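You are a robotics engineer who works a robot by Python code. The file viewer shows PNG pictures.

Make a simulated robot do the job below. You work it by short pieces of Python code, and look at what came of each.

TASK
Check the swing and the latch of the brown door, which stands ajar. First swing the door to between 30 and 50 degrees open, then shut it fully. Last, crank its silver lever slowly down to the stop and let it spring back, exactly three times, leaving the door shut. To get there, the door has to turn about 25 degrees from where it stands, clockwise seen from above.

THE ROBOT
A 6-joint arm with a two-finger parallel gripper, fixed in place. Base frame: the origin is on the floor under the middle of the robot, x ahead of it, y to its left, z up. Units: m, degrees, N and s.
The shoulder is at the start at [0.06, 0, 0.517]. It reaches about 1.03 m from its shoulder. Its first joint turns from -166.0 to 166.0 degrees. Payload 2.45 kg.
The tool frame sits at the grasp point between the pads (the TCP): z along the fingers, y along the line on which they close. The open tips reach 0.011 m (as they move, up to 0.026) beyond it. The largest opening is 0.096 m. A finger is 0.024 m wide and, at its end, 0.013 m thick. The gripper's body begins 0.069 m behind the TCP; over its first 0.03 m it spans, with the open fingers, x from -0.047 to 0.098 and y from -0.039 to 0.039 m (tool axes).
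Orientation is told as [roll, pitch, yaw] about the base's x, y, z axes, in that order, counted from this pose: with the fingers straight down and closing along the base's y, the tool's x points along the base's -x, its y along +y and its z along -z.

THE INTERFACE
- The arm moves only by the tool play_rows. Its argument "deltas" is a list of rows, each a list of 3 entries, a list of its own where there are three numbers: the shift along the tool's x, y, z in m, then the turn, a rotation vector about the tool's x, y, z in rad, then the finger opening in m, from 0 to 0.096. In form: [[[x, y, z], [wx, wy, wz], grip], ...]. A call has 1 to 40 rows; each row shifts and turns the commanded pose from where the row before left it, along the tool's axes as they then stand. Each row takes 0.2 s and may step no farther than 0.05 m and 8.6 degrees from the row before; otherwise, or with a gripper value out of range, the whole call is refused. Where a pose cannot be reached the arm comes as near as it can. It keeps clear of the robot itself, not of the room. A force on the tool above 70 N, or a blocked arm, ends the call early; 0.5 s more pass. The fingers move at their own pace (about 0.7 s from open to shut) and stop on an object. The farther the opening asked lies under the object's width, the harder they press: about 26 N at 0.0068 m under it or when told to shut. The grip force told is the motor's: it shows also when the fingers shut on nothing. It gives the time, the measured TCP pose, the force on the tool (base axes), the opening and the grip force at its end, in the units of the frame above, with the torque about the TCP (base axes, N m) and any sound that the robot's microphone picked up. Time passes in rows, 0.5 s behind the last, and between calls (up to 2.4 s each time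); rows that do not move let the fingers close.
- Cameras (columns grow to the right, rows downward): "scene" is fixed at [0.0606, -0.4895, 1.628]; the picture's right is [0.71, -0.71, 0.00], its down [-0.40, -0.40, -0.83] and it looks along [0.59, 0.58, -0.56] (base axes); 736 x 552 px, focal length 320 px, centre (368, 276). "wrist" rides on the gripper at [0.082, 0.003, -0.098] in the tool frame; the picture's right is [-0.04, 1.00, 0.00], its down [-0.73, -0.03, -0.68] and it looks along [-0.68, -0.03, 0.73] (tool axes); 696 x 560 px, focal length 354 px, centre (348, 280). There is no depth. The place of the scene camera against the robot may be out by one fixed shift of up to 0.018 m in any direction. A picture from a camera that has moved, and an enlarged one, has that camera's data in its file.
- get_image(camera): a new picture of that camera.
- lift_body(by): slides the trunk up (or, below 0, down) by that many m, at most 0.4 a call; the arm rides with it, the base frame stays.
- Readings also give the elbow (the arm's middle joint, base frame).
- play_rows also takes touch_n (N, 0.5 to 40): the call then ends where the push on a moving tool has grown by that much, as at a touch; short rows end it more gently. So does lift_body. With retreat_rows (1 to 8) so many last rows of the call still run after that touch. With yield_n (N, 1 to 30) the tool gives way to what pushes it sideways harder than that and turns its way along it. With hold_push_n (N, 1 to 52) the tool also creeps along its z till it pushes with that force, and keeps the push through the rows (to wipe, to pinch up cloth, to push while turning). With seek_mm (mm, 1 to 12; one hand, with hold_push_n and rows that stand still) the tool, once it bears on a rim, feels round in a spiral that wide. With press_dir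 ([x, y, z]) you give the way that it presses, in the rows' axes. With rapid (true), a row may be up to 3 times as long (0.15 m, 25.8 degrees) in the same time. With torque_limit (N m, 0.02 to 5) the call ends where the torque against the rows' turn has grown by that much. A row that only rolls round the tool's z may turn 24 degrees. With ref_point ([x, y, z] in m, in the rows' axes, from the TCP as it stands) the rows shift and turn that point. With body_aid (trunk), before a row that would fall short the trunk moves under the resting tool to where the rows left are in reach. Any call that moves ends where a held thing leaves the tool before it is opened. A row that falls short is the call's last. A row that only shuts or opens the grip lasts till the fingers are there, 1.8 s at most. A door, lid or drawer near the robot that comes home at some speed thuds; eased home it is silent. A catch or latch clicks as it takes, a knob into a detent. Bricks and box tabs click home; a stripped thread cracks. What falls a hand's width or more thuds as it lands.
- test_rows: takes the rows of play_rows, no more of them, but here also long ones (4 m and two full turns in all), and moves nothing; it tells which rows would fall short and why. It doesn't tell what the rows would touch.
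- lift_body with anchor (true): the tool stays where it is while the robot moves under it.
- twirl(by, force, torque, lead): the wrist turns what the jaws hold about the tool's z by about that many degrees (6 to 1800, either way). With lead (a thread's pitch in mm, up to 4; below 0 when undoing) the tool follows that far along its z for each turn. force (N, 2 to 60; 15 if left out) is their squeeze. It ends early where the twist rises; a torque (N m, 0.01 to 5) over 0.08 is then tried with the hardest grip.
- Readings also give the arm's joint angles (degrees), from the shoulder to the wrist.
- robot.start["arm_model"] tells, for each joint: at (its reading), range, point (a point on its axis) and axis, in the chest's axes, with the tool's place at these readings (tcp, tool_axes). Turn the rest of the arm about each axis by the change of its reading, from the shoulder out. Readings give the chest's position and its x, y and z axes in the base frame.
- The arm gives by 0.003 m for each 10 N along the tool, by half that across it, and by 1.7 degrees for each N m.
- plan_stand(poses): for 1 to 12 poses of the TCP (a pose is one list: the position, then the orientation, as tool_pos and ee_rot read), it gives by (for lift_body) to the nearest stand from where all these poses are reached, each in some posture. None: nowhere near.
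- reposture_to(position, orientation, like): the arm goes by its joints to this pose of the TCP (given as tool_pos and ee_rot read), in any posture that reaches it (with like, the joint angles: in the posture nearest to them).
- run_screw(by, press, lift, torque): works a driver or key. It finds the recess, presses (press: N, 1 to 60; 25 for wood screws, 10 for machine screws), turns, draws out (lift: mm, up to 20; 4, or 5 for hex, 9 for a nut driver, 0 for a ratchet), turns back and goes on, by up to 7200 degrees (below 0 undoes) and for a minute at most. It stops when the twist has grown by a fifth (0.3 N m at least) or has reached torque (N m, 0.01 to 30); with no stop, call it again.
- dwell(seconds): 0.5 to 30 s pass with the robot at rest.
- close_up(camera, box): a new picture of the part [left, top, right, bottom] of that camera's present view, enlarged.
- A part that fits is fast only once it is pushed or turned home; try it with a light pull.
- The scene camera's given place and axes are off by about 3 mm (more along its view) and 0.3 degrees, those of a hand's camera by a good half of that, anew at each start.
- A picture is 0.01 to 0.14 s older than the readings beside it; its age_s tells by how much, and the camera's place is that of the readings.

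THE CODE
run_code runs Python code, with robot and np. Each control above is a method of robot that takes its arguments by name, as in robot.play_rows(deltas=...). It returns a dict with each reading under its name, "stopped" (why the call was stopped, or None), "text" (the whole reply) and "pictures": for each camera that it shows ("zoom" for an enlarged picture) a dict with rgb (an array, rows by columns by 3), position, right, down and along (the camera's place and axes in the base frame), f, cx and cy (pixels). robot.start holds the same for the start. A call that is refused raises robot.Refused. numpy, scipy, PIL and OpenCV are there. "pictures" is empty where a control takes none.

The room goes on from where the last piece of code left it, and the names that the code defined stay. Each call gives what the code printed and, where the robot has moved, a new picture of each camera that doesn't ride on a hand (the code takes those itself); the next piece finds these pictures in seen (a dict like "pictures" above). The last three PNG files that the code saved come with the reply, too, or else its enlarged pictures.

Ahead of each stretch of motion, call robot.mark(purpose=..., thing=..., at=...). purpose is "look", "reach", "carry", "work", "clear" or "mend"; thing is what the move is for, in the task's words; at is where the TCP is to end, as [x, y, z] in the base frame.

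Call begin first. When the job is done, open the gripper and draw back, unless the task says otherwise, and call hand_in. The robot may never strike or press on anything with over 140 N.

Request:
begin()

```text
The code runs in /workdir/runs/start0.
clock: 0.0
tool_pos: [0.4758, 0.1052, 0.8477]
ee_rot: [0.0, 0.0, 0.1]
wrist_force: [0.3, -0.8, -0.8]
moment: [0.02, -0.01, 0.0]
finger_gap: 0.096
grasp_force: 0.0
joint angles: [-14.1, 4.1, 0.0, 70.5, 0.0, 105.4, 14.1]
elbow: [0.126, 0.016, 0.9289]
trunk travel left (down, up): [-0.052, 0.098]
chest position: [0.001, 0.0001, 0.5159]
chest axes: [[1.0, 0.0, 0.0], [0.0, 1.0, -0.0001], [0.0, 0.0001, 1.0]]
at 0 s; pictures: scene
```

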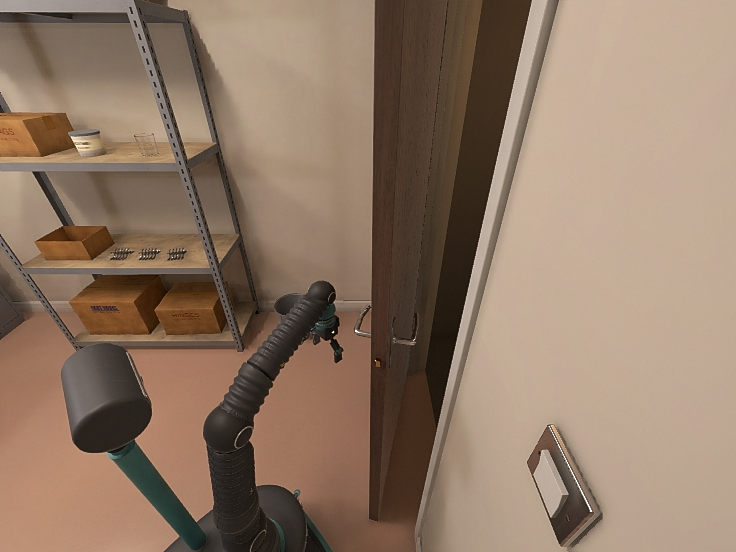

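```python
print({k:v for k,v in robot.start.items() if k not in ('pictures','text')})
from PIL import Image
s=robot.get_image(camera='scene')
P=s['pictures']['scene']
print({k:v for k,v in P.items() if k!='rgb'})
w=robot.get_image(camera='wrist')
W0=w['pictures']['wrist']
print({k:v for k,v in W0.items() if k!='rgb'})
Image.fromarray(W0['rgb']).save('w0.png')
z=robot.close_up(camera='scene',box=[330,280,450,380])
Z0=z['pictures']['zoom']
print({k:v for k,v in Z0.items() if k!='rgb'},Z0['rgb'].shape)
Image.fromarray(Z0['rgb']).save('z0.png')
```

```text
{'stopped': None, 'clock': 0.0, 'tool_pos': [0.4758, 0.1052, 0.8477], 'ee_rot': [0.0, 0.0, 0.1], 'wrist_force': [0.3, -0.8, -0.8], 'moment': [0.02, -0.01, 0.0], 'finger_gap': 0.096, 'grasp_force': 0.0, 'joint angles': [-14.1, 4.1, 0.0, 70.5, 0.0, 105.4, 14.1], 'elbow': [0.126, 0.016, 0.9289], 'trunk travel left (down, up)': [-0.052, 0.098], 'chest position': [0.001, 0.0001, 0.5159], 'chest axes': [[1.0, 0.0, 0.0], [0.0, 1.0, -0.0001], [0.0, 0.0001, 1.0]], 'arm_model': {'at': [-14.06, 4.11, 0.0, 70.53, 0.0, 105.35, 14.06], 'range': [[-164.0, 164.0], [-84.0, 118.0], [0.0, 0.0], [2.0, 147.0], [-164.0, 164.0], [-115.0, 115.0], [-172.0, 172.0]], 'point': [[0.06, 0.0, -0.1749], [0.06, -0.0001, 0.0001], [0.0687, 0.0021, 0.1246], [0.1276, 0.0168, 0.4121], [0.2323, 0.0431, 0.4833], [0.4766, 0.1042, 0.5525], [0.4766, 0.1042, 0.4825]], 'axis': [[0.0, 0.0001, -1.0], [-0.243, 0.97, 0.0001], [0.0, 0.0, 0.0], [-0.243, 0.97, 0.0001], [0.9354, 0.2343, 0.2648], [-0.243, 0.97, 0.0001], [0.0001, 0.0001, -1.0]], 'slides': [False, False, False, False, False, False, False], 'tcp': [0.4766, 0.1043, 0.3309], 'tool_axes': [[-1.0, 0.0, -0.0001], [0.0, 1.0, 0.0001], [0.0001, 0.0001, -1.0]]}}
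{'position': array([ 0.0606, -0.4895,  1.628 ]), 'right': array([ 0.7057, -0.7085,  0.    ]), 'down': array([-0.3972, -0.3956, -0.8281]), 'along': array([ 0.5867,  0.5844, -0.5606]), 'f': 320.3, 'cx': 368.0, 'cy': 276.0, 'age_s': 0.108}
{'position': array([0.3944, 0.1091, 0.947 ]), 'right': array([ 3.970e-02,  9.992e-01, -3.000e-04]), 'down': array([ 0.7331, -0.029 ,  0.6795]), 'along': array([ 0.6789, -0.0272, -0.7337]), 'f': 354.3, 'cx': 348.0, 'cy': 280.0, 'age_s': 0.119}
{'position': array([ 0.0606, -0.4895,  1.628 ]), 'right': array([ 0.7057, -0.7085,  0.    ]), 'down': array([-0.3972, -0.3956, -0.8281]), 'along': array([ 0.5867,  0.5844, -0.5606]), 'f': 1768.1, 'cx': 246.6, 'cy': -22.1, 'age_s': 0.108} (552, 736, 3)
at 0 s; pictures: w0.png, z0.png
```

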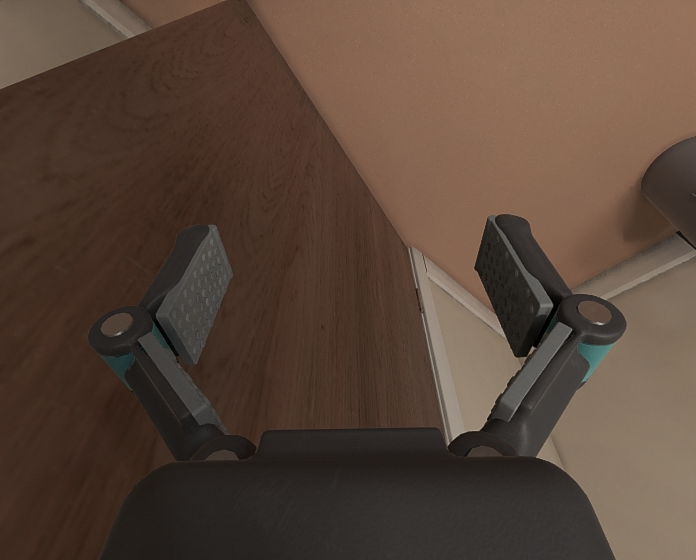

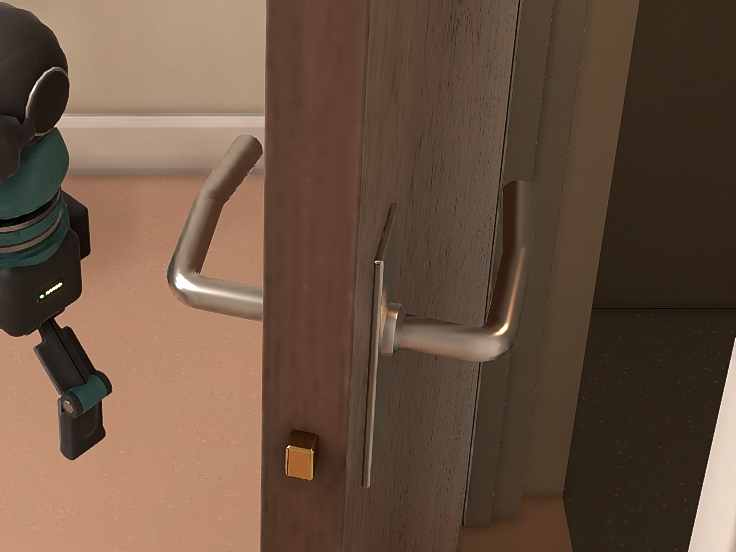

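```python
def ray(P,u,v):
    d=np.array(P['along'])+np.array(P['right'])*(u-P['cx'])/P['f']+np.array(P['down'])*(v-P['cy'])/P['f']
    return np.array(P['position']),d/np.linalg.norm(d)
def onz(P,u,v,z=0):
    o,d=ray(P,u,v); return o+d*(z-o[2])/d[2]
def proj(P,p):
    q=np.array(p)-P['position']; 
    return np.array([P['cx']+P['f']*(q@P['right'])/(q@P['along']),P['cy']+P['f']*(q@P['down'])/(q@P['along'])])
def zoom(cam,box,name):
    z=robot.close_up(camera=cam,box=box)['pictures']['zoom']
    Image.fromarray(z['rgb']).save(name); return z
Z1=zoom('scene',[340,460,460,550],'z1.png')
Z2=zoom('scene',[370,340,490,430],'z2.png')
Z3=zoom('wrist',[360,210,520,340],'z3.png')
print(onz(P,370,520),onz(P,379,521),onz(P,408,375),onz(P,418,545))
print(onz(W0,240,0),onz(W0,410,247),onz(W0,423,252),onz(W0,500,315))
```

```text
[ 0.45484646 -0.10879697  0.        ] [ 0.47933836 -0.13844894  0.        ] [1.16126970e+00 2.55455771e-01 2.22044605e-16] [ 0.53144808 -0.30602214  0.        ]
[ 0.45956718 -0.12109973  0.        ] [1.12815586 0.28774212 0.        ] [1.15127444 0.33351326 0.        ] [1.48578413 0.67528998 0.        ]
at 0 s; pictures: z1.png, z2.png, z3.png
```

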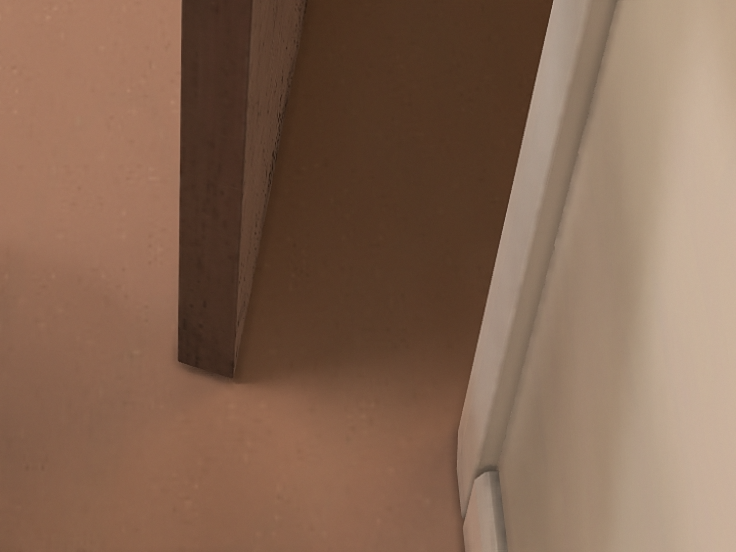

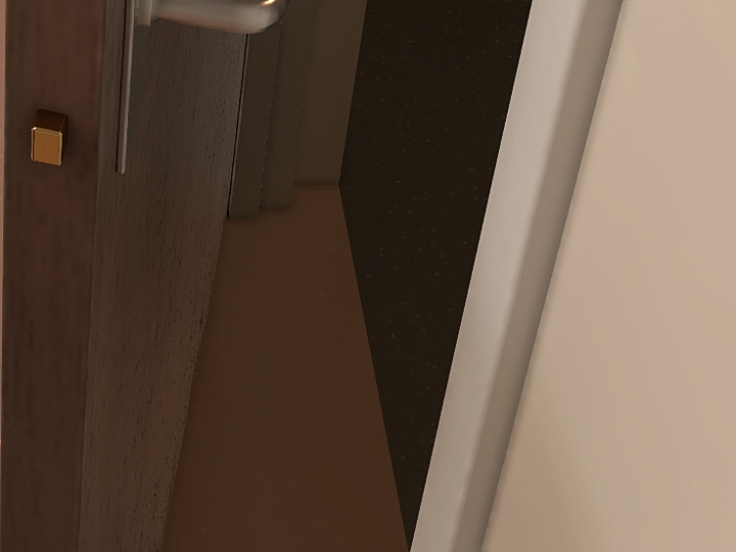

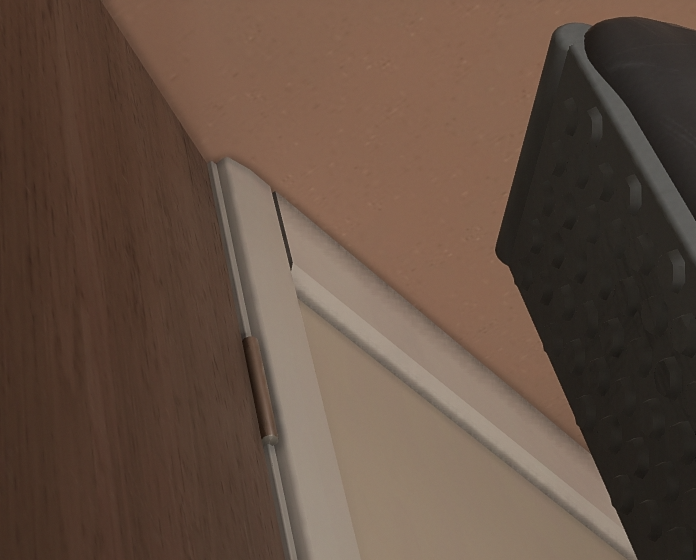

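```python
np.set_printoptions(precision=4,suppress=True)
a=onz(Z1,178,361,0.008); b=onz(Z1,234,378,0.008); c=onz(Z2,227,216,0.008)
print('scene: near corner',a,'far corner',b,'thick',np.linalg.norm(a-b),'far hinge corner',c, np.degrees(np.arctan2(*(c-b)[1::-1])),np.linalg.norm(c-b))
t1=onz(Z2,339,185);t2=onz(Z2,409,540);print('threshold',t1,t2,np.degrees(np.arctan2(*(t1-t2)[1::-1])))
h=onz(Z3,209,161,0.008); h2=onz(Z3,103,0,0.008); e=onz(W0,243,0,0.008); print('wrist',h,h2,e,np.degrees(np.arctan2(*(h-e)[1::-1])))
s1=onz(Z3,278,192);s2=onz(Z3,588,450);print('skirting',s1,s2,np.degrees(np.arctan2(*(s2-s1)[1::-1])))
for z in (0.2,0.25,0.3): print(z,onz(Z3,251,338,z),onz(Z3,270,438,z))
u=(c-b);u/=np.linalg.norm(u); n=np.array([-u[1],u[0],0])
def onpl(P,uu,vv,p0,nn):
    o,d=ray(P,uu,vv); return o+d*((p0-o)@nn)/(d@nn)
def loc(p): return np.array([(p-a)@u,(p-a)@n,p[2]])
print('edge',loc(onpl(Z0,263,300,a,u)),loc(onpl(Z0,354,300,a,u)))
print('bolt',loc(onpl(Z0,305,432,a,u)))
for bs in (0.05,0.06,0.07):
    print(bs,'elbow near',loc(onpl(Z0,183,287,a+u*bs,u)),onpl(Z0,183,287,a+u*bs,u),'far',loc(onpl(Z0,497,344,a+u*bs,u)),'rose',loc(onpl(Z0,385,328,a+u*bs,u)))
Z4=zoom('scene',[345,290,425,350],'z4.png')
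Z5=zoom('scene',[130,420,430,552],'z5.png')
```

```text
scene: near corner [ 0.4529 -0.1048  0.008 ] far corner [ 0.4732 -0.1391  0.008 ] thick 0.03983701074178994 far hinge corner [1.1503 0.2551 0.008 ] 30.20962415978295 0.7835622173228856
threshold [1.2677 0.2018 0.    ] [ 0.9987 -0.0718  0.    ] 45.48594296384666
wrist [1.1233 0.2788 0.008 ] [0.9764 0.193  0.008 ] [ 0.4593 -0.1129  0.008 ] 30.538823983662855
skirting [1.1626 0.3372 0.    ] [1.4819 0.6574 0.    ] 45.07475627661354
0.2 [1.1276 0.2841 0.2   ] [1.2299 0.3074 0.2   ]
0.25 [1.0785 0.2724 0.25  ] [1.174  0.2941 0.25  ]
0.3 [1.0294 0.2607 0.3   ] [1.1181 0.2808 0.3   ]
edge [-0.     -0.0028  1.0902] [-0.     -0.0421  1.1   ]
bolt [-0.     -0.0226  1.0134]
0.05 elbow near [0.05   0.0487 1.0385] [ 0.4717 -0.0376  1.0385] far [ 0.05   -0.1001  1.0394] rose [ 0.05   -0.0485  1.0364]
0.06 elbow near [0.06   0.0518 1.0284] [ 0.4787 -0.0299  1.0284] far [ 0.06   -0.0995  1.0293] rose [ 0.06   -0.047   1.0262]
0.07 elbow near [0.07   0.055  1.0183] [ 0.4858 -0.0221  1.0183] far [ 0.07   -0.0989  1.0192] rose [ 0.07   -0.0455  1.0161]
at 0 s; pictures: z4.png, z5.png
```

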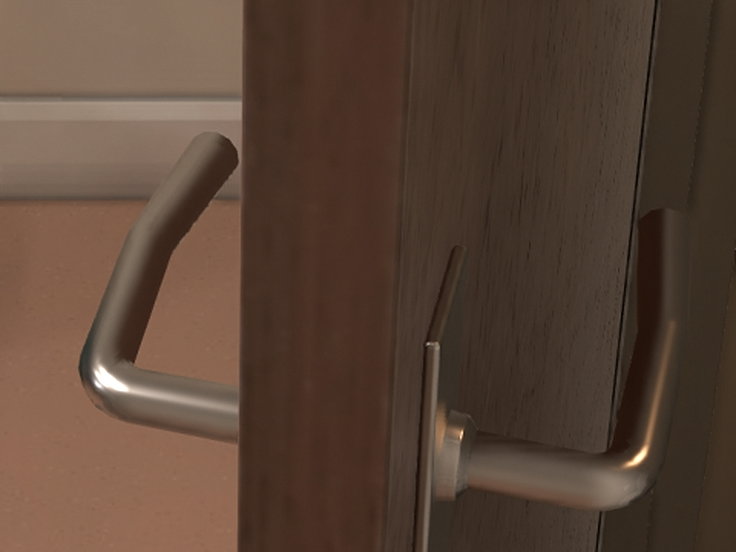

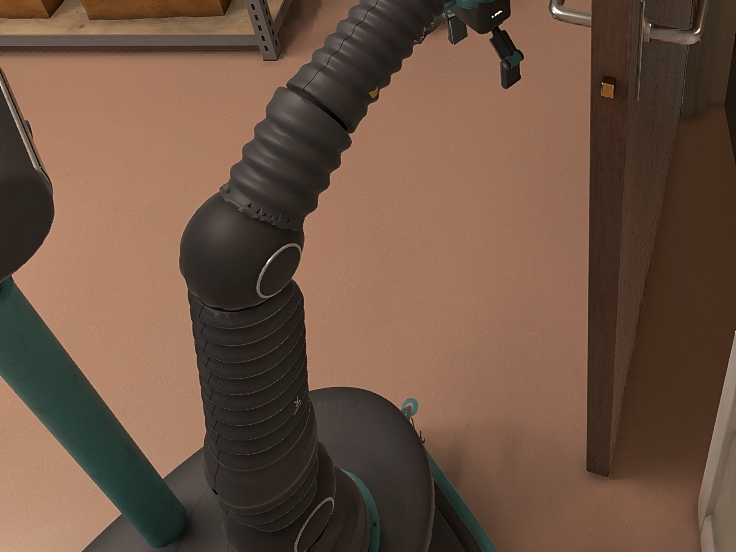

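```python
Z6=zoom('scene',[260,470,360,550],'z6.png')
for z in (0,0.1,0.2,0.3): print(z,onz(Z5,410,405,z),onz(Z5,430,455,z),onz(Z5,495,550,z),onz(Z5,400,410,z),onz(Z5,435,500,z))
from scipy.spatial.transform import Rotation as Rot
from scipy.optimize import least_squares
AM=robot.start['arm_model']
chest=np.array(robot.start['chest position'])
def fk(q,ch=None):
    ch=chest if ch is None else ch
    R=np.eye(3);t=np.zeros(3);pts=[]
    for i in range(7):
        p=np.array(AM['point'][i]);ax=np.array(AM['axis'][i])
        pts.append(R@p+t+ch)
        if np.linalg.norm(ax)<.5: continue
        Ri=Rot.from_rotvec(ax/np.linalg.norm(ax)*np.radians(q[i]-AM['at'][i])).as_matrix()
        t=t+R@(p-Ri@p);R=R@Ri
    return R@np.array(AM['tcp'])+t+ch, R@np.array(AM['tool_axes']).T, np.array(pts)
def ik(p,Rt,q0,ch=None):
    idx=[0,1,3,4,5,6]
    def f(x):
        q=np.zeros(7);q[idx]=x
        pp,RR,_=fk(q,ch)
        return np.r_[pp-p,0.3*Rot.from_matrix(RR@Rt.T).as_rotvec()]
    r=least_squares(f,np.array(q0,float)[idx]);q=np.zeros(7);q[idx]=r.x
    return q,np.linalg.norm(r.fun)
H=np.array([1.124,0.284,0])
def Rz(d): return Rot.from_euler('z',d,degrees=True).as_matrix()
def doorax(ang):
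    u=np.array([np.cos(np.radians(ang)),np.sin(np.radians(ang)),0]);return u,np.array([-u[1],u[0],0])
def toolR(ang,pitch=0):
    u,n=doorax(ang); x=-u; z=-n*np.cos(np.radians(pitch))+np.array([0,0,-1])*np.sin(np.radians(pitch)); return np.c_[x,np.cross(z,x),z]
G0=np.array([0.483,-0.028,1.02])+0.05*u
for yawoff in (0,15):
  q=robot.start['joint angles']
  for ang,back in ((30.4,0.12),(30.4,0),(20,0),(10,0),(5,0),(20,0),(45.3,0),(45.3,0.1)):
    uu,nn=doorax(ang)
    g=H+Rz(ang-30.4)@(G0-H)+nn*back
    q,e=ik(g,toolR(ang+yawoff),q)
    pts=fk(q)[2]
    edge=H-uu*0.785
    dmin=min(np.linalg.norm((pts[4]*(1-s)+pts[5]*s-edge)[:2]) for s in np.linspace(-1,1,50))
    print(yawoff,ang,back,g,q.round(1),round(e,4),'wrist',pts[5],'edge clear',round(dmin,3))
```

```text
0 [0.2971 0.2004 0.    ] [0.2763 0.1094 0.    ] [ 0.2726 -0.074   0.    ] [0.2793 0.2066 0.    ] [0.2435 0.0498 0.    ]
0.1 [0.2826 0.1581 0.1   ] [0.263  0.0726 0.1   ] [ 0.2595 -0.0995  0.1   ] [0.2659 0.1638 0.1   ] [0.2323 0.0167 0.1   ]
0.2 [0.268  0.1157 0.2   ] [0.2498 0.0358 0.2   ] [ 0.2465 -0.125   0.2   ] [0.2524 0.1211 0.2   ] [ 0.2211 -0.0164  0.2   ]
0.3 [0.2535 0.0733 0.3   ] [ 0.2365 -0.001   0.3   ] [ 0.2335 -0.1505  0.3   ] [0.239  0.0783 0.3   ] [ 0.2098 -0.0496  0.3   ]
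0 30.4 0.12 [0.4655 0.1007 1.02  ] [-44.9  -0.4   0.   83.2 -91.9 104.4  -7.4] 0.0 wrist [0.3534 0.2918 1.0201] edge clear 0.353
0 30.4 0 [ 0.5262 -0.0028  1.02  ] [-28.1  -2.2   0.   85.2 -89.7  87.7  -7. ] 0.0 wrist [0.4141 0.1883 1.0201] edge clear 0.282
0 20 0 [0.4842 0.1098 1.02  ] [-42.5   8.    0.   73.3 -93.6 112.2  -9.4] 0.0 wrist [0.4085 0.318  1.0201] edge clear 0.208
0 10 0 [0.4637 0.2235 1.02  ] [ -50.5   25.5    0.    48.3 -103.4  128.6  -20.9] 0.0 wrist [0.4253 0.4418 1.0201] edge clear 0.13
0 5 0 [0.461  0.2813 1.02  ] [ -52.9   45.9    0.    11.4 -120.9  128.4  -43.7] 0.0024 wrist [0.4401 0.5007 1.0181] edge clear 0.094
0 20 0 [0.4842 0.1098 1.02  ] [ -42.4   67.2    0.   -50.4 -111.6   96.3  -74.5] 0.0 wrist [0.4085 0.318  1.0201] edge clear 0.22
0 45.3 0 [ 0.6201 -0.1469  1.02  ] [ -1.3  68.1   0.  -62.  -46.1  85.8 -85.6] 0.0 wrist [0.4626 0.009  1.0201] edge clear 0.303
0 45.3 0.1 [ 0.549  -0.0766  1.02  ] [-13.5  67.5   0.  -70.4 -58.2  91.5 -92.5] 0.0 wrist [0.3915 0.0793 1.0201] edge clear 0.391
15 30.4 0.12 [0.4655 0.1007 1.02  ] [-46.1  -8.3   0.   91.3 -90.1  90.7  -7. ] 0.0 wrist [0.3077 0.2563 1.0201] edge clear 0.357
15 30.4 0 [ 0.5262 -0.0028  1.02  ] [-26.4 -10.    0.   92.9 -87.6  71.2  -7.5] 0.0 wrist [0.3684 0.1528 1.0201] edge clear 0.273
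15 20 0 [0.4842 0.1098 1.02  ] [-44.5  -0.1   0.   82.9 -91.2  99.4  -7.3] 0.0 wrist [0.3572 0.2913 1.0201] edge clear 0.217
15 10 0 [0.4637 0.2235 1.02  ] [-53.9  16.6   0.   61.8 -96.4 118.3 -13.2] 0.0 wrist [0.3701 0.4244 1.0201] edge clear 0.147
15 5 0 [0.461  0.2813 1.02  ] [ -56.5   28.7    0.    43.  -103.1  124.4  -22.3] 0.0 wrist [0.3852 0.4895 1.0201] edge clear 0.115
15 20 0 [0.4842 0.1098 1.02  ] [-44.5  -0.1   0.   82.9 -91.2  99.4  -7.3] 0.0 wrist [0.3572 0.2913 1.0201] edge clear 0.217
15 45.3 0 [ 0.6201 -0.1469  1.02  ] [  5.8  -6.6   0.   89.6 -74.8  24.8 -16.7] 0.0 wrist [ 0.4276 -0.0371  1.0201] edge clear 0.277
15 45.3 0.1 [ 0.549  -0.0766  1.02  ] [ -6.4 -16.2   0.   98.1 -79.2  36.9 -13.5] 0.0 wrist [0.3565 0.0332 1.0201] edge clear 0.375
at 0 s; pictures: z6.png
```

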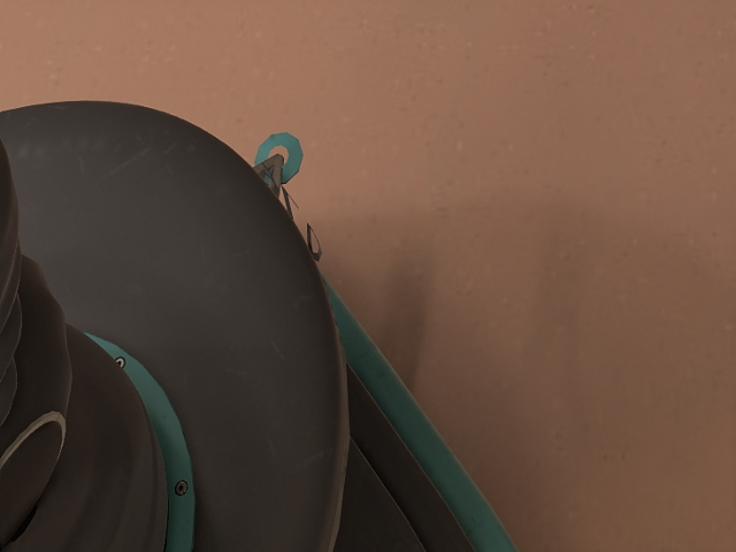

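```python
lo=np.array([r[0] for r in AM['range']]);hi=np.array([r[1] for r in AM['range']])
def ik(p,Rt,q0,ch=None):
    idx=[0,1,3,4,5,6]
    def f(x):
        q=np.zeros(7);q[idx]=x
        pp,RR,_=fk(q,ch)
        return np.r_[pp-p,0.3*Rot.from_matrix(RR@Rt.T).as_rotvec()]
    l=lo[idx].copy();h=hi[idx].copy();l[4]=-150;h[4]=150
    r=least_squares(f,np.clip(np.array(q0,float)[idx],l+1,h-1),bounds=(l,h));q=np.zeros(7);q[idx]=r.x
    return q,np.linalg.norm(r.fun)
def graspR(ang,yaw,pitch):
    R=toolR(ang,pitch)
    return R@Rot.from_euler('y',-yaw,degrees=True).as_matrix()
print(graspR(30,15,0)-toolR(45))
for pitch in (-30,-15,0,20,35,50):
  for yaw in (15,25,35):
    out=[]
    for ang in (7,30.4,45.3):
        uu,nn=doorax(ang)
        g=H+Rz(ang-30.4)@(G0-H)
        q,e=ik(g,graspR(ang,yaw,pitch),[-30,0,0,80,-80,80,0])
        pts=fk(q)[2]; edge=H-uu*0.785
        dmin=min(np.linalg.norm((pts[4]*(1-s)+pts[5]*s-edge)[:2]) for s in np.linspace(-1,1,50))
        out.append(f"{q[[0,1,3,4,5,6]].round(0)} e{e:.3f} c{dmin:.3f}")
    print(pitch,yaw,*out)
```

```text
[[0. 0. 0.]
 [0. 0. 0.]
 [0. 0. 0.]]
-30 15 [ -54.   16.   78. -120.  118.  -19.] e0.000 c0.117 [ -22.  -11.  110. -124.   72.   13.] e0.000 c0.248 [   8.   -5.  104. -155.   42.   53.] e0.000 c0.250
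-30 25 [ -56.   11.   84. -117.  111.  -18.] e0.000 c0.128 [ -19.  -16.  113. -127.   59.   14.] e0.000 c0.231 [  10.   -6.  103. -164.   34.   60.] e0.022 c0.247
-30 35 [ -57.    7.   89. -114.  103.  -18.] e0.000 c0.138 [ -14.  -20.  114. -132.   44.   18.] e0.000 c0.212 [   9.   -8.  102. -164.   27.   59.] e0.063 c0.258
-15 15 [ -55.   20.   66. -110.  120.  -18.] e0.000 c0.125 [ -25.  -11.  102. -106.   70.    3.] e0.000 c0.267 [   7.   -7.   98. -126.   27.   29.] e0.000 c0.270
-15 25 [ -57.   14.   73. -106.  113.  -15.] e0.000 c0.136 [ -22.  -16.  106. -106.   57.    2.] e0.000 c0.251 [  12.   -8.   99. -155.   16.   58.] e0.000 c0.251
-15 35 [ -59.    9.   79. -103.  105.  -14.] e0.000 c0.145 [ -17.  -20.  108. -106.   42.    2.] e0.000 c0.230 [ 18.  -8.  98. -37. -15. -61.] e0.000 c0.230
0 15 [ -56.   23.   52. -100.  122.  -18.] e0.000 c0.128 [-26. -10.  93. -88.  71.  -8.] e0.000 c0.273 [  6.  -7.  90. -75.  25. -17.] e0.000 c0.277
0 25 [-58.  17.  61. -96. 115. -13.] e0.000 c0.139 [-23. -15.  97. -85.  58.  -9.] e0.000 c0.258 [ 12.  -8.  91. -49.  11. -41.] e0.000 c0.258
0 35 [-59.  11.  69. -93. 107. -10.] e0.000 c0.147 [-19. -19. 100. -81.  44. -12.] e0.000 c0.237 [  18.   -8.   91. -130.  -11.   41.] e0.000 c0.237
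20 15 [-55.  32.  24. -90. 127. -23.] e0.000 c0.123 [-24.  -6.  78. -64.  77. -20.] e0.000 c0.262 [  7.  -2.  73. -31.  43. -54.] e0.000 c0.265
20 25 [-57.  21.  43. -82. 118. -11.] e0.000 c0.134 [-21. -11.  83. -59.  65. -22.] e0.000 c0.246 [ 13.  -4.  76.  -9.  36. -72.] e0.000 c0.246
20 35 [-58.  14.  56. -79. 109.  -5.] e0.000 c0.143 [-17. -16.  88. -51.  52. -28.] e0.000 c0.226 [ 19.  -4.  77.  18.  35. -96.] e0.000 c0.226
35 15 [-53.  35.  11. -80. 130. -21.] e0.017 c0.115 [-20.  -2.  65. -47.  84. -28.] e0.000 c0.239 [  9.   6.  56. -16.  64. -63.] e0.000 c0.240
35 25 [-55.  26.  27. -73. 122. -10.] e0.000 c0.124 [-17.  -7.  72. -41.  72. -30.] e0.000 c0.222 [ 15.   3.  61.  -1.  58. -73.] e0.000 c0.222
35 35 [-57.  15.  47. -68. 110.  -0.] e0.000 c0.134 [-12. -12.  78. -32.  60. -35.] e0.000 c0.204 [ 20.   2.  64.  17.  54. -86.] e0.000 c0.204
50 15 [-51.  32.  11. -63. 132.  -9.] e0.031 c0.100 [-14.   4.  51. -32.  95. -33.] e0.000 c0.204 [ 12.  19.  29.  -7.  90. -66.] e0.000 c0.204
50 25 [-52.  30.  11. -62. 126.  -8.] e0.006 c0.109 [-11.  -2.  60. -24.  83. -35.] e0.000 c0.187 [ 17.  14.  39.   6.  81. -70.] e0.000 c0.187
50 35 [-54.  16.  39. -56. 111.   5.] e0.000 c0.119 [ -6.  -8.  68. -15.  71. -39.] e0.000 c0.172 [ 22.  11.  47.  20.  75. -77.] e0.000 c0.172
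at 0 s; pictures: none, as the robot has not moved
```

```python
R_HOME=np.diag([-1.,1,-1])
def pose_of(r): return np.array(r['tool_pos']), Rot.from_euler('xyz',r['ee_rot'],degrees=True).as_matrix()@R_HOME
def mkrows(p,R,poses):
    rows=[]
    for pp,RR,g in poses:
        rows.append([[float(v) for v in R.T@(pp-p)],[float(v) for v in Rot.from_matrix(R.T@RR).as_rotvec()],float(g)])
        p,R=pp,RR
    return rows
def ease(N,a=0.25):
    t=(np.arange(N)+.5)/N; v=np.minimum(1,np.minimum(t,1-t)/a); return np.cumsum(v)/v.sum()
def line(p,R,p1,R1,g0,g1,N):
    rv=Rot.from_matrix(R.T@R1).as_rotvec()
    return [(p+(p1-p)*s,R@Rot.from_rotvec(rv*s).as_matrix(),g0+(g1-g0)*s) for s in ease(N)]
RG=toolR(45.3)
pre=G0-RG[:,2]*0.10
p,R=pose_of(robot.start)
rows=mkrows(p,R,line(p,R,pre,RG,0.096,0.06,17))
t=robot.test_rows(deltas=rows);print(t['text'])
q=robot.start['joint angles']
for pp,RR,g in line(p,R,pre,RG,0.096,0.06,17)[::2]:
    q,e=ik(pp,RR,q);print(q.round(0),round(e,4))
```

```text
every row is in reach
[-15.   4.   0.  70.  -1. 106.  14.] 0.0
[-18.   4.   0.  69.  -8. 106.  12.] 0.0
[-24.   3.   0.  68. -22. 107.   9.] 0.0
[-30.   1.   0.  70. -37. 106.   5.] 0.0
[-36.  -1.   0.  74. -51. 103.   1.] 0.0
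[-40.  -4.   0.  80. -65. 100.  -2.] 0.0
[-43.  -8.   0.  88. -78.  94.  -5.] 0.0
[-43. -11.   0.  93. -87.  90.  -7.] 0.0
[-43. -12.   0.  95. -90.  88.  -7.] 0.0
at 0 s; pictures: scene
```

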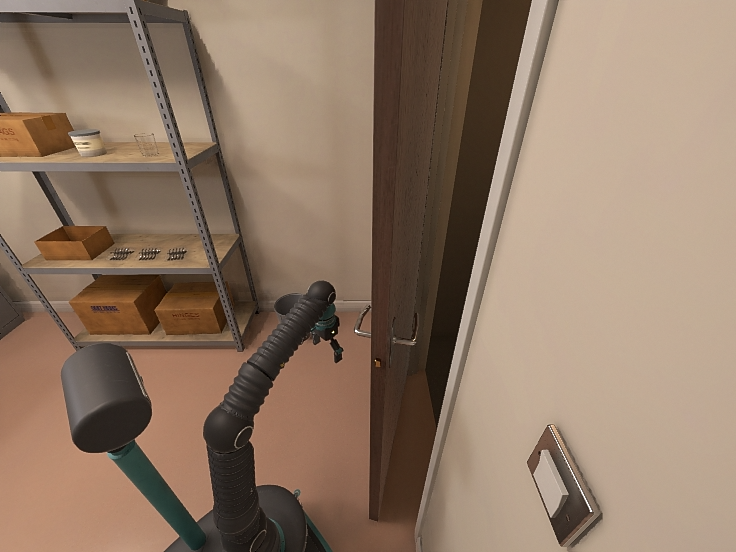

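```python
robot.mark(purpose='reach',thing='silver lever of the brown door',at=[float(v) for v in pre])
r=robot.play_rows(deltas=rows);print(r['text'])
W1=robot.get_image(camera='wrist')['pictures']['wrist'];Image.fromarray(W1['rgb']).save('w1.png')
Z7=zoom('scene',[280,260,420,365],'z7.png')
```

```text
clock: 3.7
tool_pos: [0.4572, 0.0665, 1.02]
ee_rot: [-89.9, -0.2, 45.2]
wrist_force: [0.4, -0.1, 0.4]
moment: [0.02, 0.02, -0.02]
finger_gap: 0.061
grasp_force: 0.0
joint angles: [-43.0, -12.2, 0.0, 95.0, -89.7, 87.8, -7.2]
elbow: [0.0235, -0.0341, 0.9316]
joints allow a turn about the tool's z of: [180.0, -160.0]
trunk travel left (down, up): [-0.052, 0.098]
chest position: [0.001, 0.0001, 0.5159]
chest axes: [[1.0, 0.0, 0.0], [0.0, 1.0, -0.0001], [0.0, 0.0001, 1.0]]
at 4 s; pictures: scene, w1.png, z7.png
```

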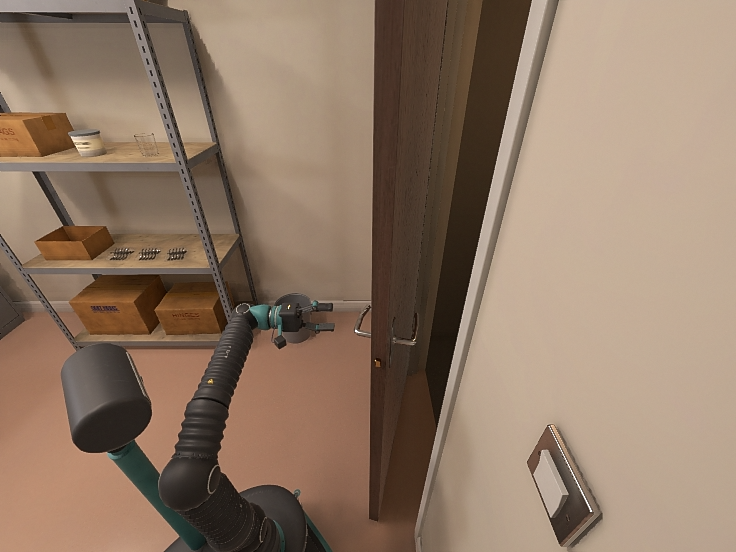

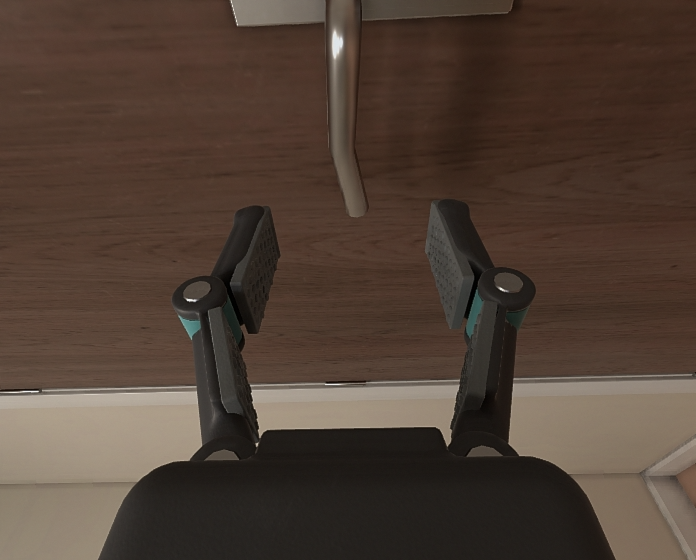

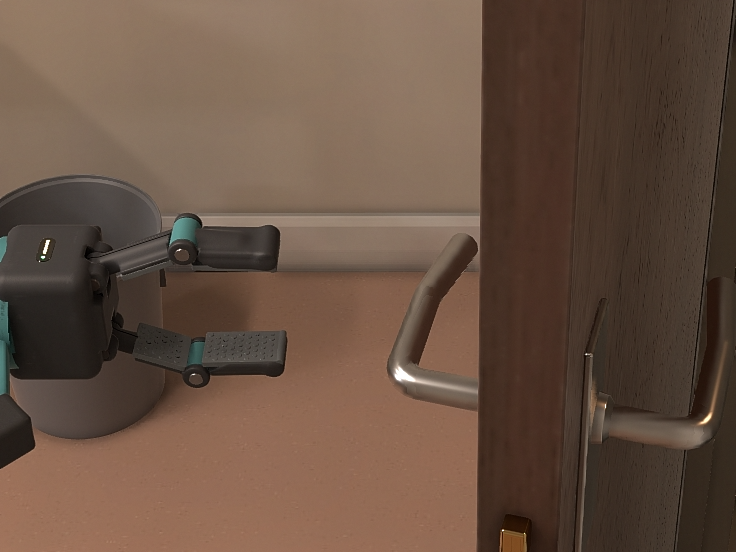

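```python
Z8=zoom('wrist',[210,0,520,240],'z8.png')
Z9=zoom('wrist',[290,340,400,420],'z9.png')
def tri(rs):
    A=np.zeros((3,3));b=np.zeros(3)
    for o,d in rs:
        M=np.eye(3)-np.outer(d,d);A+=M;b+=M@o
    x=np.linalg.solve(A,b)
    return x,[round(np.linalg.norm(np.cross(x-o,d)),4) for o,d in rs]
p,R=pose_of(r)
for zz in (0.011,0.018,0.024):
    print(zz,[proj(Z7,p+R@np.array([x,0.0305,zz])) for x in(-0.012,0.012)],[proj(W1,p+R@np.array([x,0.0305,zz])) for x in(-0.012,0.012)])
for sh in (np.zeros(3),np.array([0.006,-0.007,0])):
    def rs(Z,a,b): o,d=ray(Z,a,b);return o+sh,d
    print('tip',tri([rs(Z7,465,244),ray(W1,357,213)]))
    print('bend',tri([rs(Z7,429,293),ray(W1,342,150)]))
    print('elbow',tri([rs(Z7,402,374),ray(W1,344,25)]))
o,d=ray(W1,345,383);o2,d2=ray(Z3,260,388)
d=d*[1,1,0];d2=d2*[1,1,0]
print(tri([(o*[1,1,0],d/np.linalg.norm(d)),(o2*[1,1,0],d2/np.linalg.norm(d2))]))
```

```text
0.011 [array([274.92  , 346.8303]), array([271.0559, 377.7218])] [array([425.4922, 260.4947]), array([432.7457, 208.7708])]
0.018 [array([287.6615, 346.7984]), array([284.0765, 377.6879])] [array([422.7787, 249.8375]), array([429.4154, 198.8181])]
0.024 [array([298.5819, 346.7711]), array([295.2361, 377.6588])] [array([420.5985, 241.2745]), array([426.7609, 190.8848])]
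tip (array([0.5815, 0.0253, 1.0189]), [np.float64(0.0041), np.float64(0.0041)])
bend (array([0.5301, 0.0013, 1.0274]), [np.float64(0.0053), np.float64(0.0053)])
elbow (array([ 0.4785, -0.0307,  1.0237]), [np.float64(0.0062), np.float64(0.0062)])
tip (array([0.5902, 0.022 , 1.0175]), [np.float64(0.0022), np.float64(0.0022)])
bend (array([ 0.538 , -0.0031,  1.0266]), [np.float64(0.0038), np.float64(0.0038)])
elbow (array([ 0.4854, -0.0367,  1.0233]), [np.float64(0.0055), np.float64(0.0055)])
(array([1.4623, 0.3627, 0.    ]), [np.float64(0.0), np.float64(0.0)])
at 4 s; pictures: z8.png, z9.png
```

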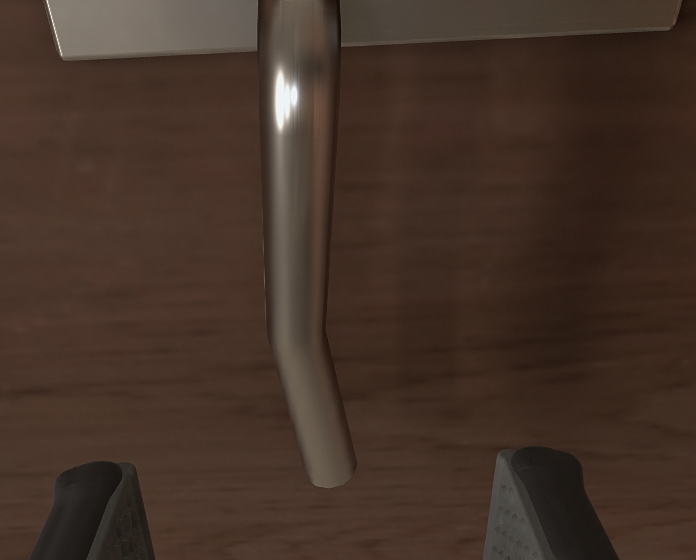

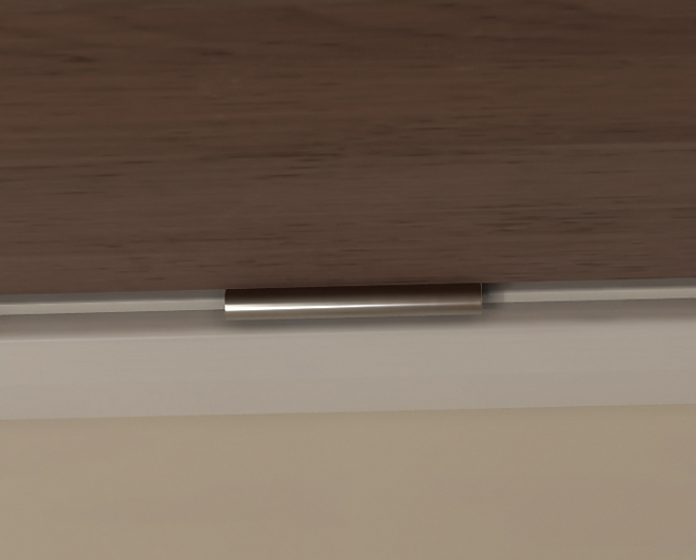

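```python
sh=0.008*P['down']+0.002*P['right']
def rs(Z,a,b): o,d=ray(Z,a,b);return o+sh,d
tip=tri([rs(Z7,465,244),ray(Z8,331,474)]);bend=tri([rs(Z7,429,293),ray(Z8,297,340)]);print(tip,bend)
o,d=rs(Z7,402,374);elb=o+d*(bend[0][2]-o[2])/d[2];print('elbow',elb,proj(W1,elb))
o,d=rs(Z7,478,395);nk=o+d*(bend[0][2]-o[2])/d[2];print('neck',nk)
o,d=rs(Z7,698,434);fe=o+d*(bend[0][2]-o[2])/d[2];print('far elbow',fe,np.linalg.norm(fe-elb))
print(np.degrees(np.arctan2(*(bend[0]-elb)[1::-1])),np.linalg.norm(bend[0]-elb),np.linalg.norm(tip[0]-elb))
u0,n0=doorax(30.4)
E=np.array([0.456,-0.109,0])
for nm,x in (('elb',elb),('bend',bend[0]),('tip',tip[0]),('far',fe)): print(nm,(x-E)@u0,(x-E)@n0,x[2])
print('dia',56/Z8['f']*((bend[0]-Z8['position'])@Z8['along']))
for vv,uu in ((20,300),(100,299),(200,298),(320,297)): print(onpl(Z8,uu,vv,bend[0],n0))
print('plate',onpl(Z8,63,59,E+n0*0.002,n0),onpl(Z8,672,29,E+n0*0.002,n0))
o,d=ray(Z9,354,300);print(o+d*(1.122-o[0])/d[0]); o,d=ray(Z3,260,388);print(o+d*(1.122-o[0])/d[0])
```

```text
(array([0.5792, 0.022 , 1.0161]), [np.float64(0.0006), np.float64(0.0006)]) (array([ 0.5292, -0.0007,  1.0242]), [np.float64(0.001), np.float64(0.001)])
elbow [ 0.4775 -0.0339  1.0242] [332.7688  28.702 ]
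neck [ 0.4939 -0.0715  1.0242]
far elbow [ 0.5502 -0.1655  1.0242] 0.15029893277880382
32.755245300390776 0.061471492655307894 0.11634964664475177
elb 0.056513606975288164 0.05387899696835524 1.024166426609061
bend 0.11793317066944824 0.056405180827575764 1.024166426609061
tip 0.1725371764413292 0.05067435895214268 1.01607310232899
far 0.05267212557660948 -0.09637083569415057 1.024166426609061
dia 0.014240916266485907
[ 0.4694 -0.0357  1.0191]
[ 0.4807 -0.0291  1.02  ]
[ 0.4976 -0.0192  1.0212]
[ 0.5234 -0.0041  1.0231]
plate [ 0.5187 -0.0699  1.0784] [ 0.5192 -0.0696  0.93  ]
[1.122  0.2781 1.0508]
[1.122  0.2819 0.2526]
at 4 s; pictures: none, as the robot has not moved
```

```python
H=np.array([1.122,0.281,0]); A0=30.4; AC=45.3
S0=np.array([0.4805,-0.0308,1.02])
G0=bend[0]+(tip[0]-bend[0])*0.45; G0[2]-=0.0005
def gR(ang,yaw,roll=-8.4): return toolR(ang)@Rot.from_euler('z',roll,degrees=True).as_matrix()@Rot.from_euler('y',-yaw,degrees=True).as_matrix()
def gP(ang,G=None): return H+Rz(ang-A0)@((G0 if G is None else G)-H)
q=r['joint angles']
for ang in (30.4,20,10,5.5,20,40,45.3):
    q,e=ik(gP(ang),gR(ang,AC-ang),q);print(ang,gP(ang),q.round(1),round(e,4))
p,R=pose_of(r)
path=[];N=9
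R1=gR(A0,AC-A0);rv=Rot.from_matrix(R.T@R1).as_rotvec()
dl=RG.T@(G0-p);print(dl)
for s in ease(N,0.35):
    sl=1-(1-s)**2
    path.append((p+RG@(dl*np.array([sl,sl,s])),R@Rot.from_rotvec(rv*sl).as_matrix(),0.06))
robot.mark(purpose='reach',thing='silver lever of the brown door',at=[float(v) for v in G0])
r=robot.play_rows(deltas=mkrows(p,R,path));print(r['text'])
W2=robot.get_image(camera='wrist')['pictures']['wrist'];Image.fromarray(W2['rgb']).save('w2.png')
Z10=zoom('scene',[300,270,420,360],'z10.png')
```

```text
30.4 [0.5517 0.0095 1.02  ] [-26.4  -5.7   0.   87.5 -85.   71.8 -17.5] 0.0
20 [0.512 0.117 1.02 ] [-42.8  -1.5   0.   82.3 -86.1  88.4 -16.9] 0.0
10 [0.4928 0.2254 1.02  ] [-54.1   8.8   0.   69.4 -87.1  99.9 -18. ] 0.0
5.5 [0.4904 0.2749 1.02  ] [-57.6  15.3   0.   60.4 -87.8 103.5 -20. ] 0.0
20 [0.512 0.117 1.02 ] [-42.8  -1.5   0.   82.3 -86.1  88.4 -16.9] 0.0
40 [ 0.6049 -0.0818  1.02  ] [-10.9  -3.    0.   85.6 -84.   56.1 -17.9] 0.0
45.3 [ 0.6407 -0.128   1.02  ] [ -3.8   1.    0.   81.6 -83.5  48.9 -18.2] 0.0
[-0.026  -0.      0.1072]
clock: 5.9
tool_pos: [0.55, 0.01, 1.0193]
ee_rot: [-88.1, 8.3, 45.4]
wrist_force: [-0.9, 0.2, 0.2]
moment: [-0.01, 0.0, 0.0]
finger_gap: 0.061
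grasp_force: 0.1
joint angles: [-26.5, -5.9, 0.0, 88.1, -85.6, 71.9, -16.9]
elbow: [0.057, -0.001, 0.934]
joints allow a turn about the tool's z of: [190.0, -150.0]
trunk travel left (down, up): [-0.052, 0.098]
chest position: [0.001, 0.0001, 0.5159]
chest axes: [[1.0, 0.0, 0.0], [0.0, 1.0, -0.0001], [0.0, 0.0001, 1.0]]
at 6 s; pictures: scene, w2.png, z10.png
```

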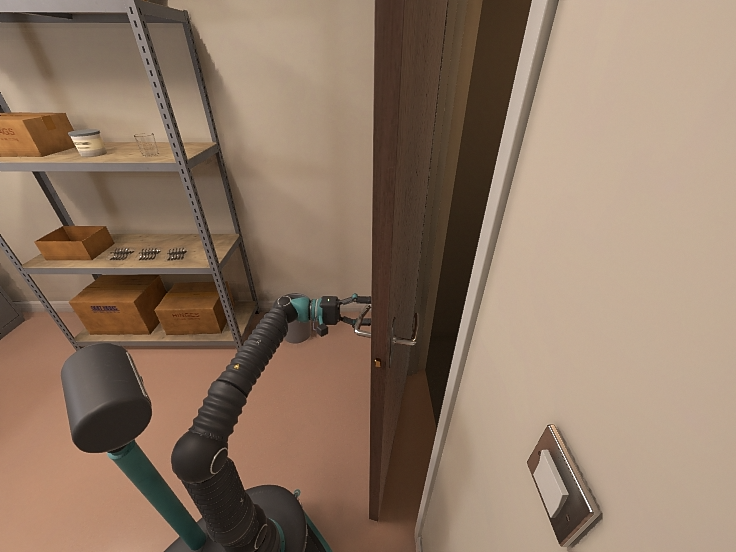

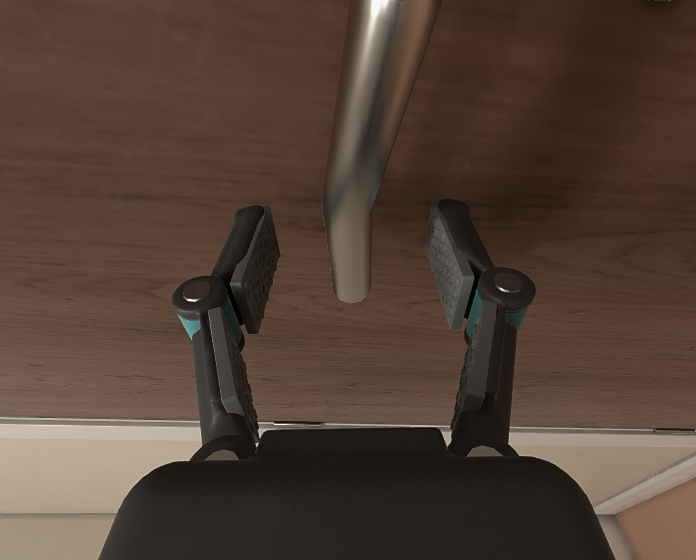

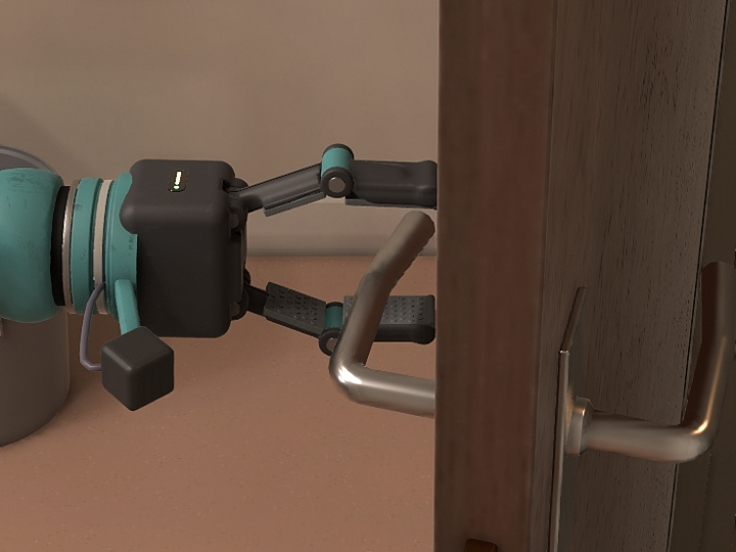

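```python
print('tip',tri([ray(W2,351,293),ray(Z8,331,474)]),'bend',tri([ray(W2,349,200),ray(Z8,297,340)]))
r=robot.play_rows(deltas=[[[0,0,0],[0,0,0],0.009]]);print(r['text'])
W3=robot.get_image(camera='wrist')['pictures']['wrist'];Image.fromarray(W3['rgb']).save('w3.png')
Z11=zoom('scene',[300,270,420,360],'z11.png')
```

```text
tip (array([0.5769, 0.0222, 1.0158]), [np.float64(0.0001), np.float64(0.0001)]) bend (array([ 0.544 , -0.0086,  1.0228]), [np.float64(0.0015), np.float64(0.0015)])
clock: 7.6
tool_pos: [0.55, 0.0104, 1.0192]
ee_rot: [-87.9, 8.3, 45.4]
wrist_force: [0.5, -0.9, 0.6]
mean force: [-0.01, 0.08, 0.07]
moment: [0.01, 0.01, -0.06]
finger_gap: 0.0151
grasp_force: 23.2
joint angles: [-26.6, -5.8, 0.0, 88.0, -85.3, 71.9, -17.1]
elbow: [0.057, -0.001, 0.934]
joints allow a turn about the tool's z of: [190.0, -150.0]
trunk travel left (down, up): [-0.052, 0.098]
chest position: [0.001, 0.0001, 0.5159]
chest axes: [[1.0, 0.0, 0.0], [0.0, 1.0, -0.0001], [0.0, 0.0001, 1.0]]
at 8 s; pictures: scene, w3.png, z11.png
```

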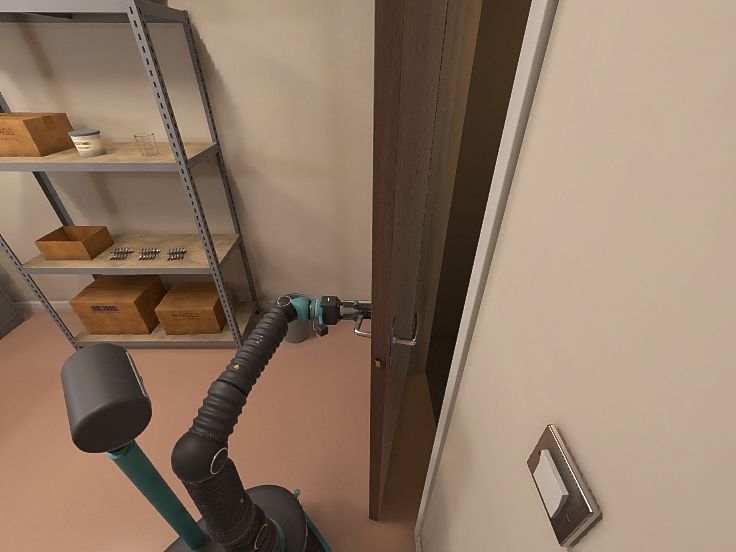

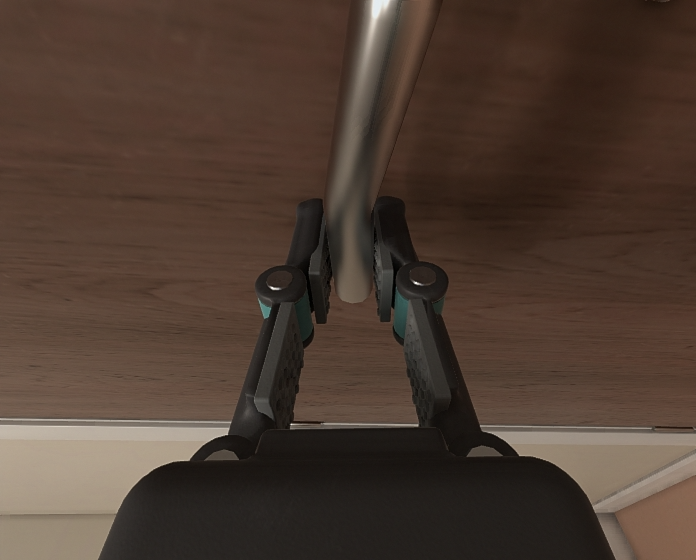

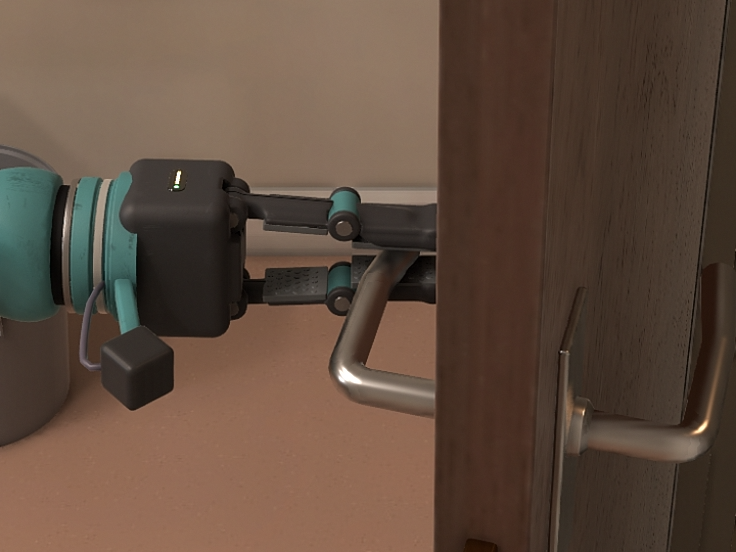

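```python
p,R=pose_of(r); Gm=p.copy()
A1=5.6; Y1=31.0
path=[(gP(A0+(A1-A0)*s,Gm),gR(A0+(A1-A0)*s,14.9+(Y1-14.9)*s),0.009) for s in ease(26,0.3)]
q=r['joint angles']
for pp,RR,g in path[::5]:
    q,e=ik(pp,RR,q);print(q.round(0),round(e,4))
rows=mkrows(p,gR(A0,14.9),path)
t=robot.test_rows(deltas=rows);print(t['text'])
if 'every row is in reach' in t['text']:
    robot.mark(purpose='work',thing='brown door (swing it to 40 degrees open)',at=[float(v) for v in path[-1][0]])
    r=robot.play_rows(deltas=rows);print(r['text'])
    W4=robot.get_image(camera='wrist')['pictures']['wrist'];Image.fromarray(W4['rgb']).save('w4.png')
    Z12=zoom('scene',[200,210,360,330],'z12.png')
    Z13=zoom('scene',[240,360,440,510],'z13.png')
```

```text
[-27.  -6.   0.  88. -85.  72. -17.] 0.0
[-32.  -5.   0.  87. -86.  79. -17.] 0.0
[-42.  -0.   0.  82. -87.  91. -17.] 0.0
[-50.   7.   0.  72. -88. 101. -18.] 0.0
[-55.  17.   0.  59. -90. 109. -21.] 0.0
[-57.  21.   0.  53. -91. 111. -23.] 0.0
every row is in reach
clock: 13.0
tool_pos: [0.4895, 0.2756, 1.0197]
ee_rot: [-85.7, 7.2, 36.8]
wrist_force: [3.4, -1.2, 1.0]
moment: [-0.06, -0.05, -0.04]
finger_gap: 0.0151
grasp_force: 22.5
joint angles: [-56.6, 20.6, 0.0, 53.4, -91.5, 110.7, -22.6]
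elbow: [0.1608, 0.1527, 0.893]
joints allow a turn about the tool's z of: [190.0, -150.0]
trunk travel left (down, up): [-0.052, 0.098]
chest position: [0.0011, 0.0001, 0.5159]
chest axes: [[1.0, 0.0001, -0.0003], [-0.0001, 1.0, -0.0002], [0.0003, 0.0002, 1.0]]
at 13 s; pictures: scene, w4.png, z12.png, z13.png
```

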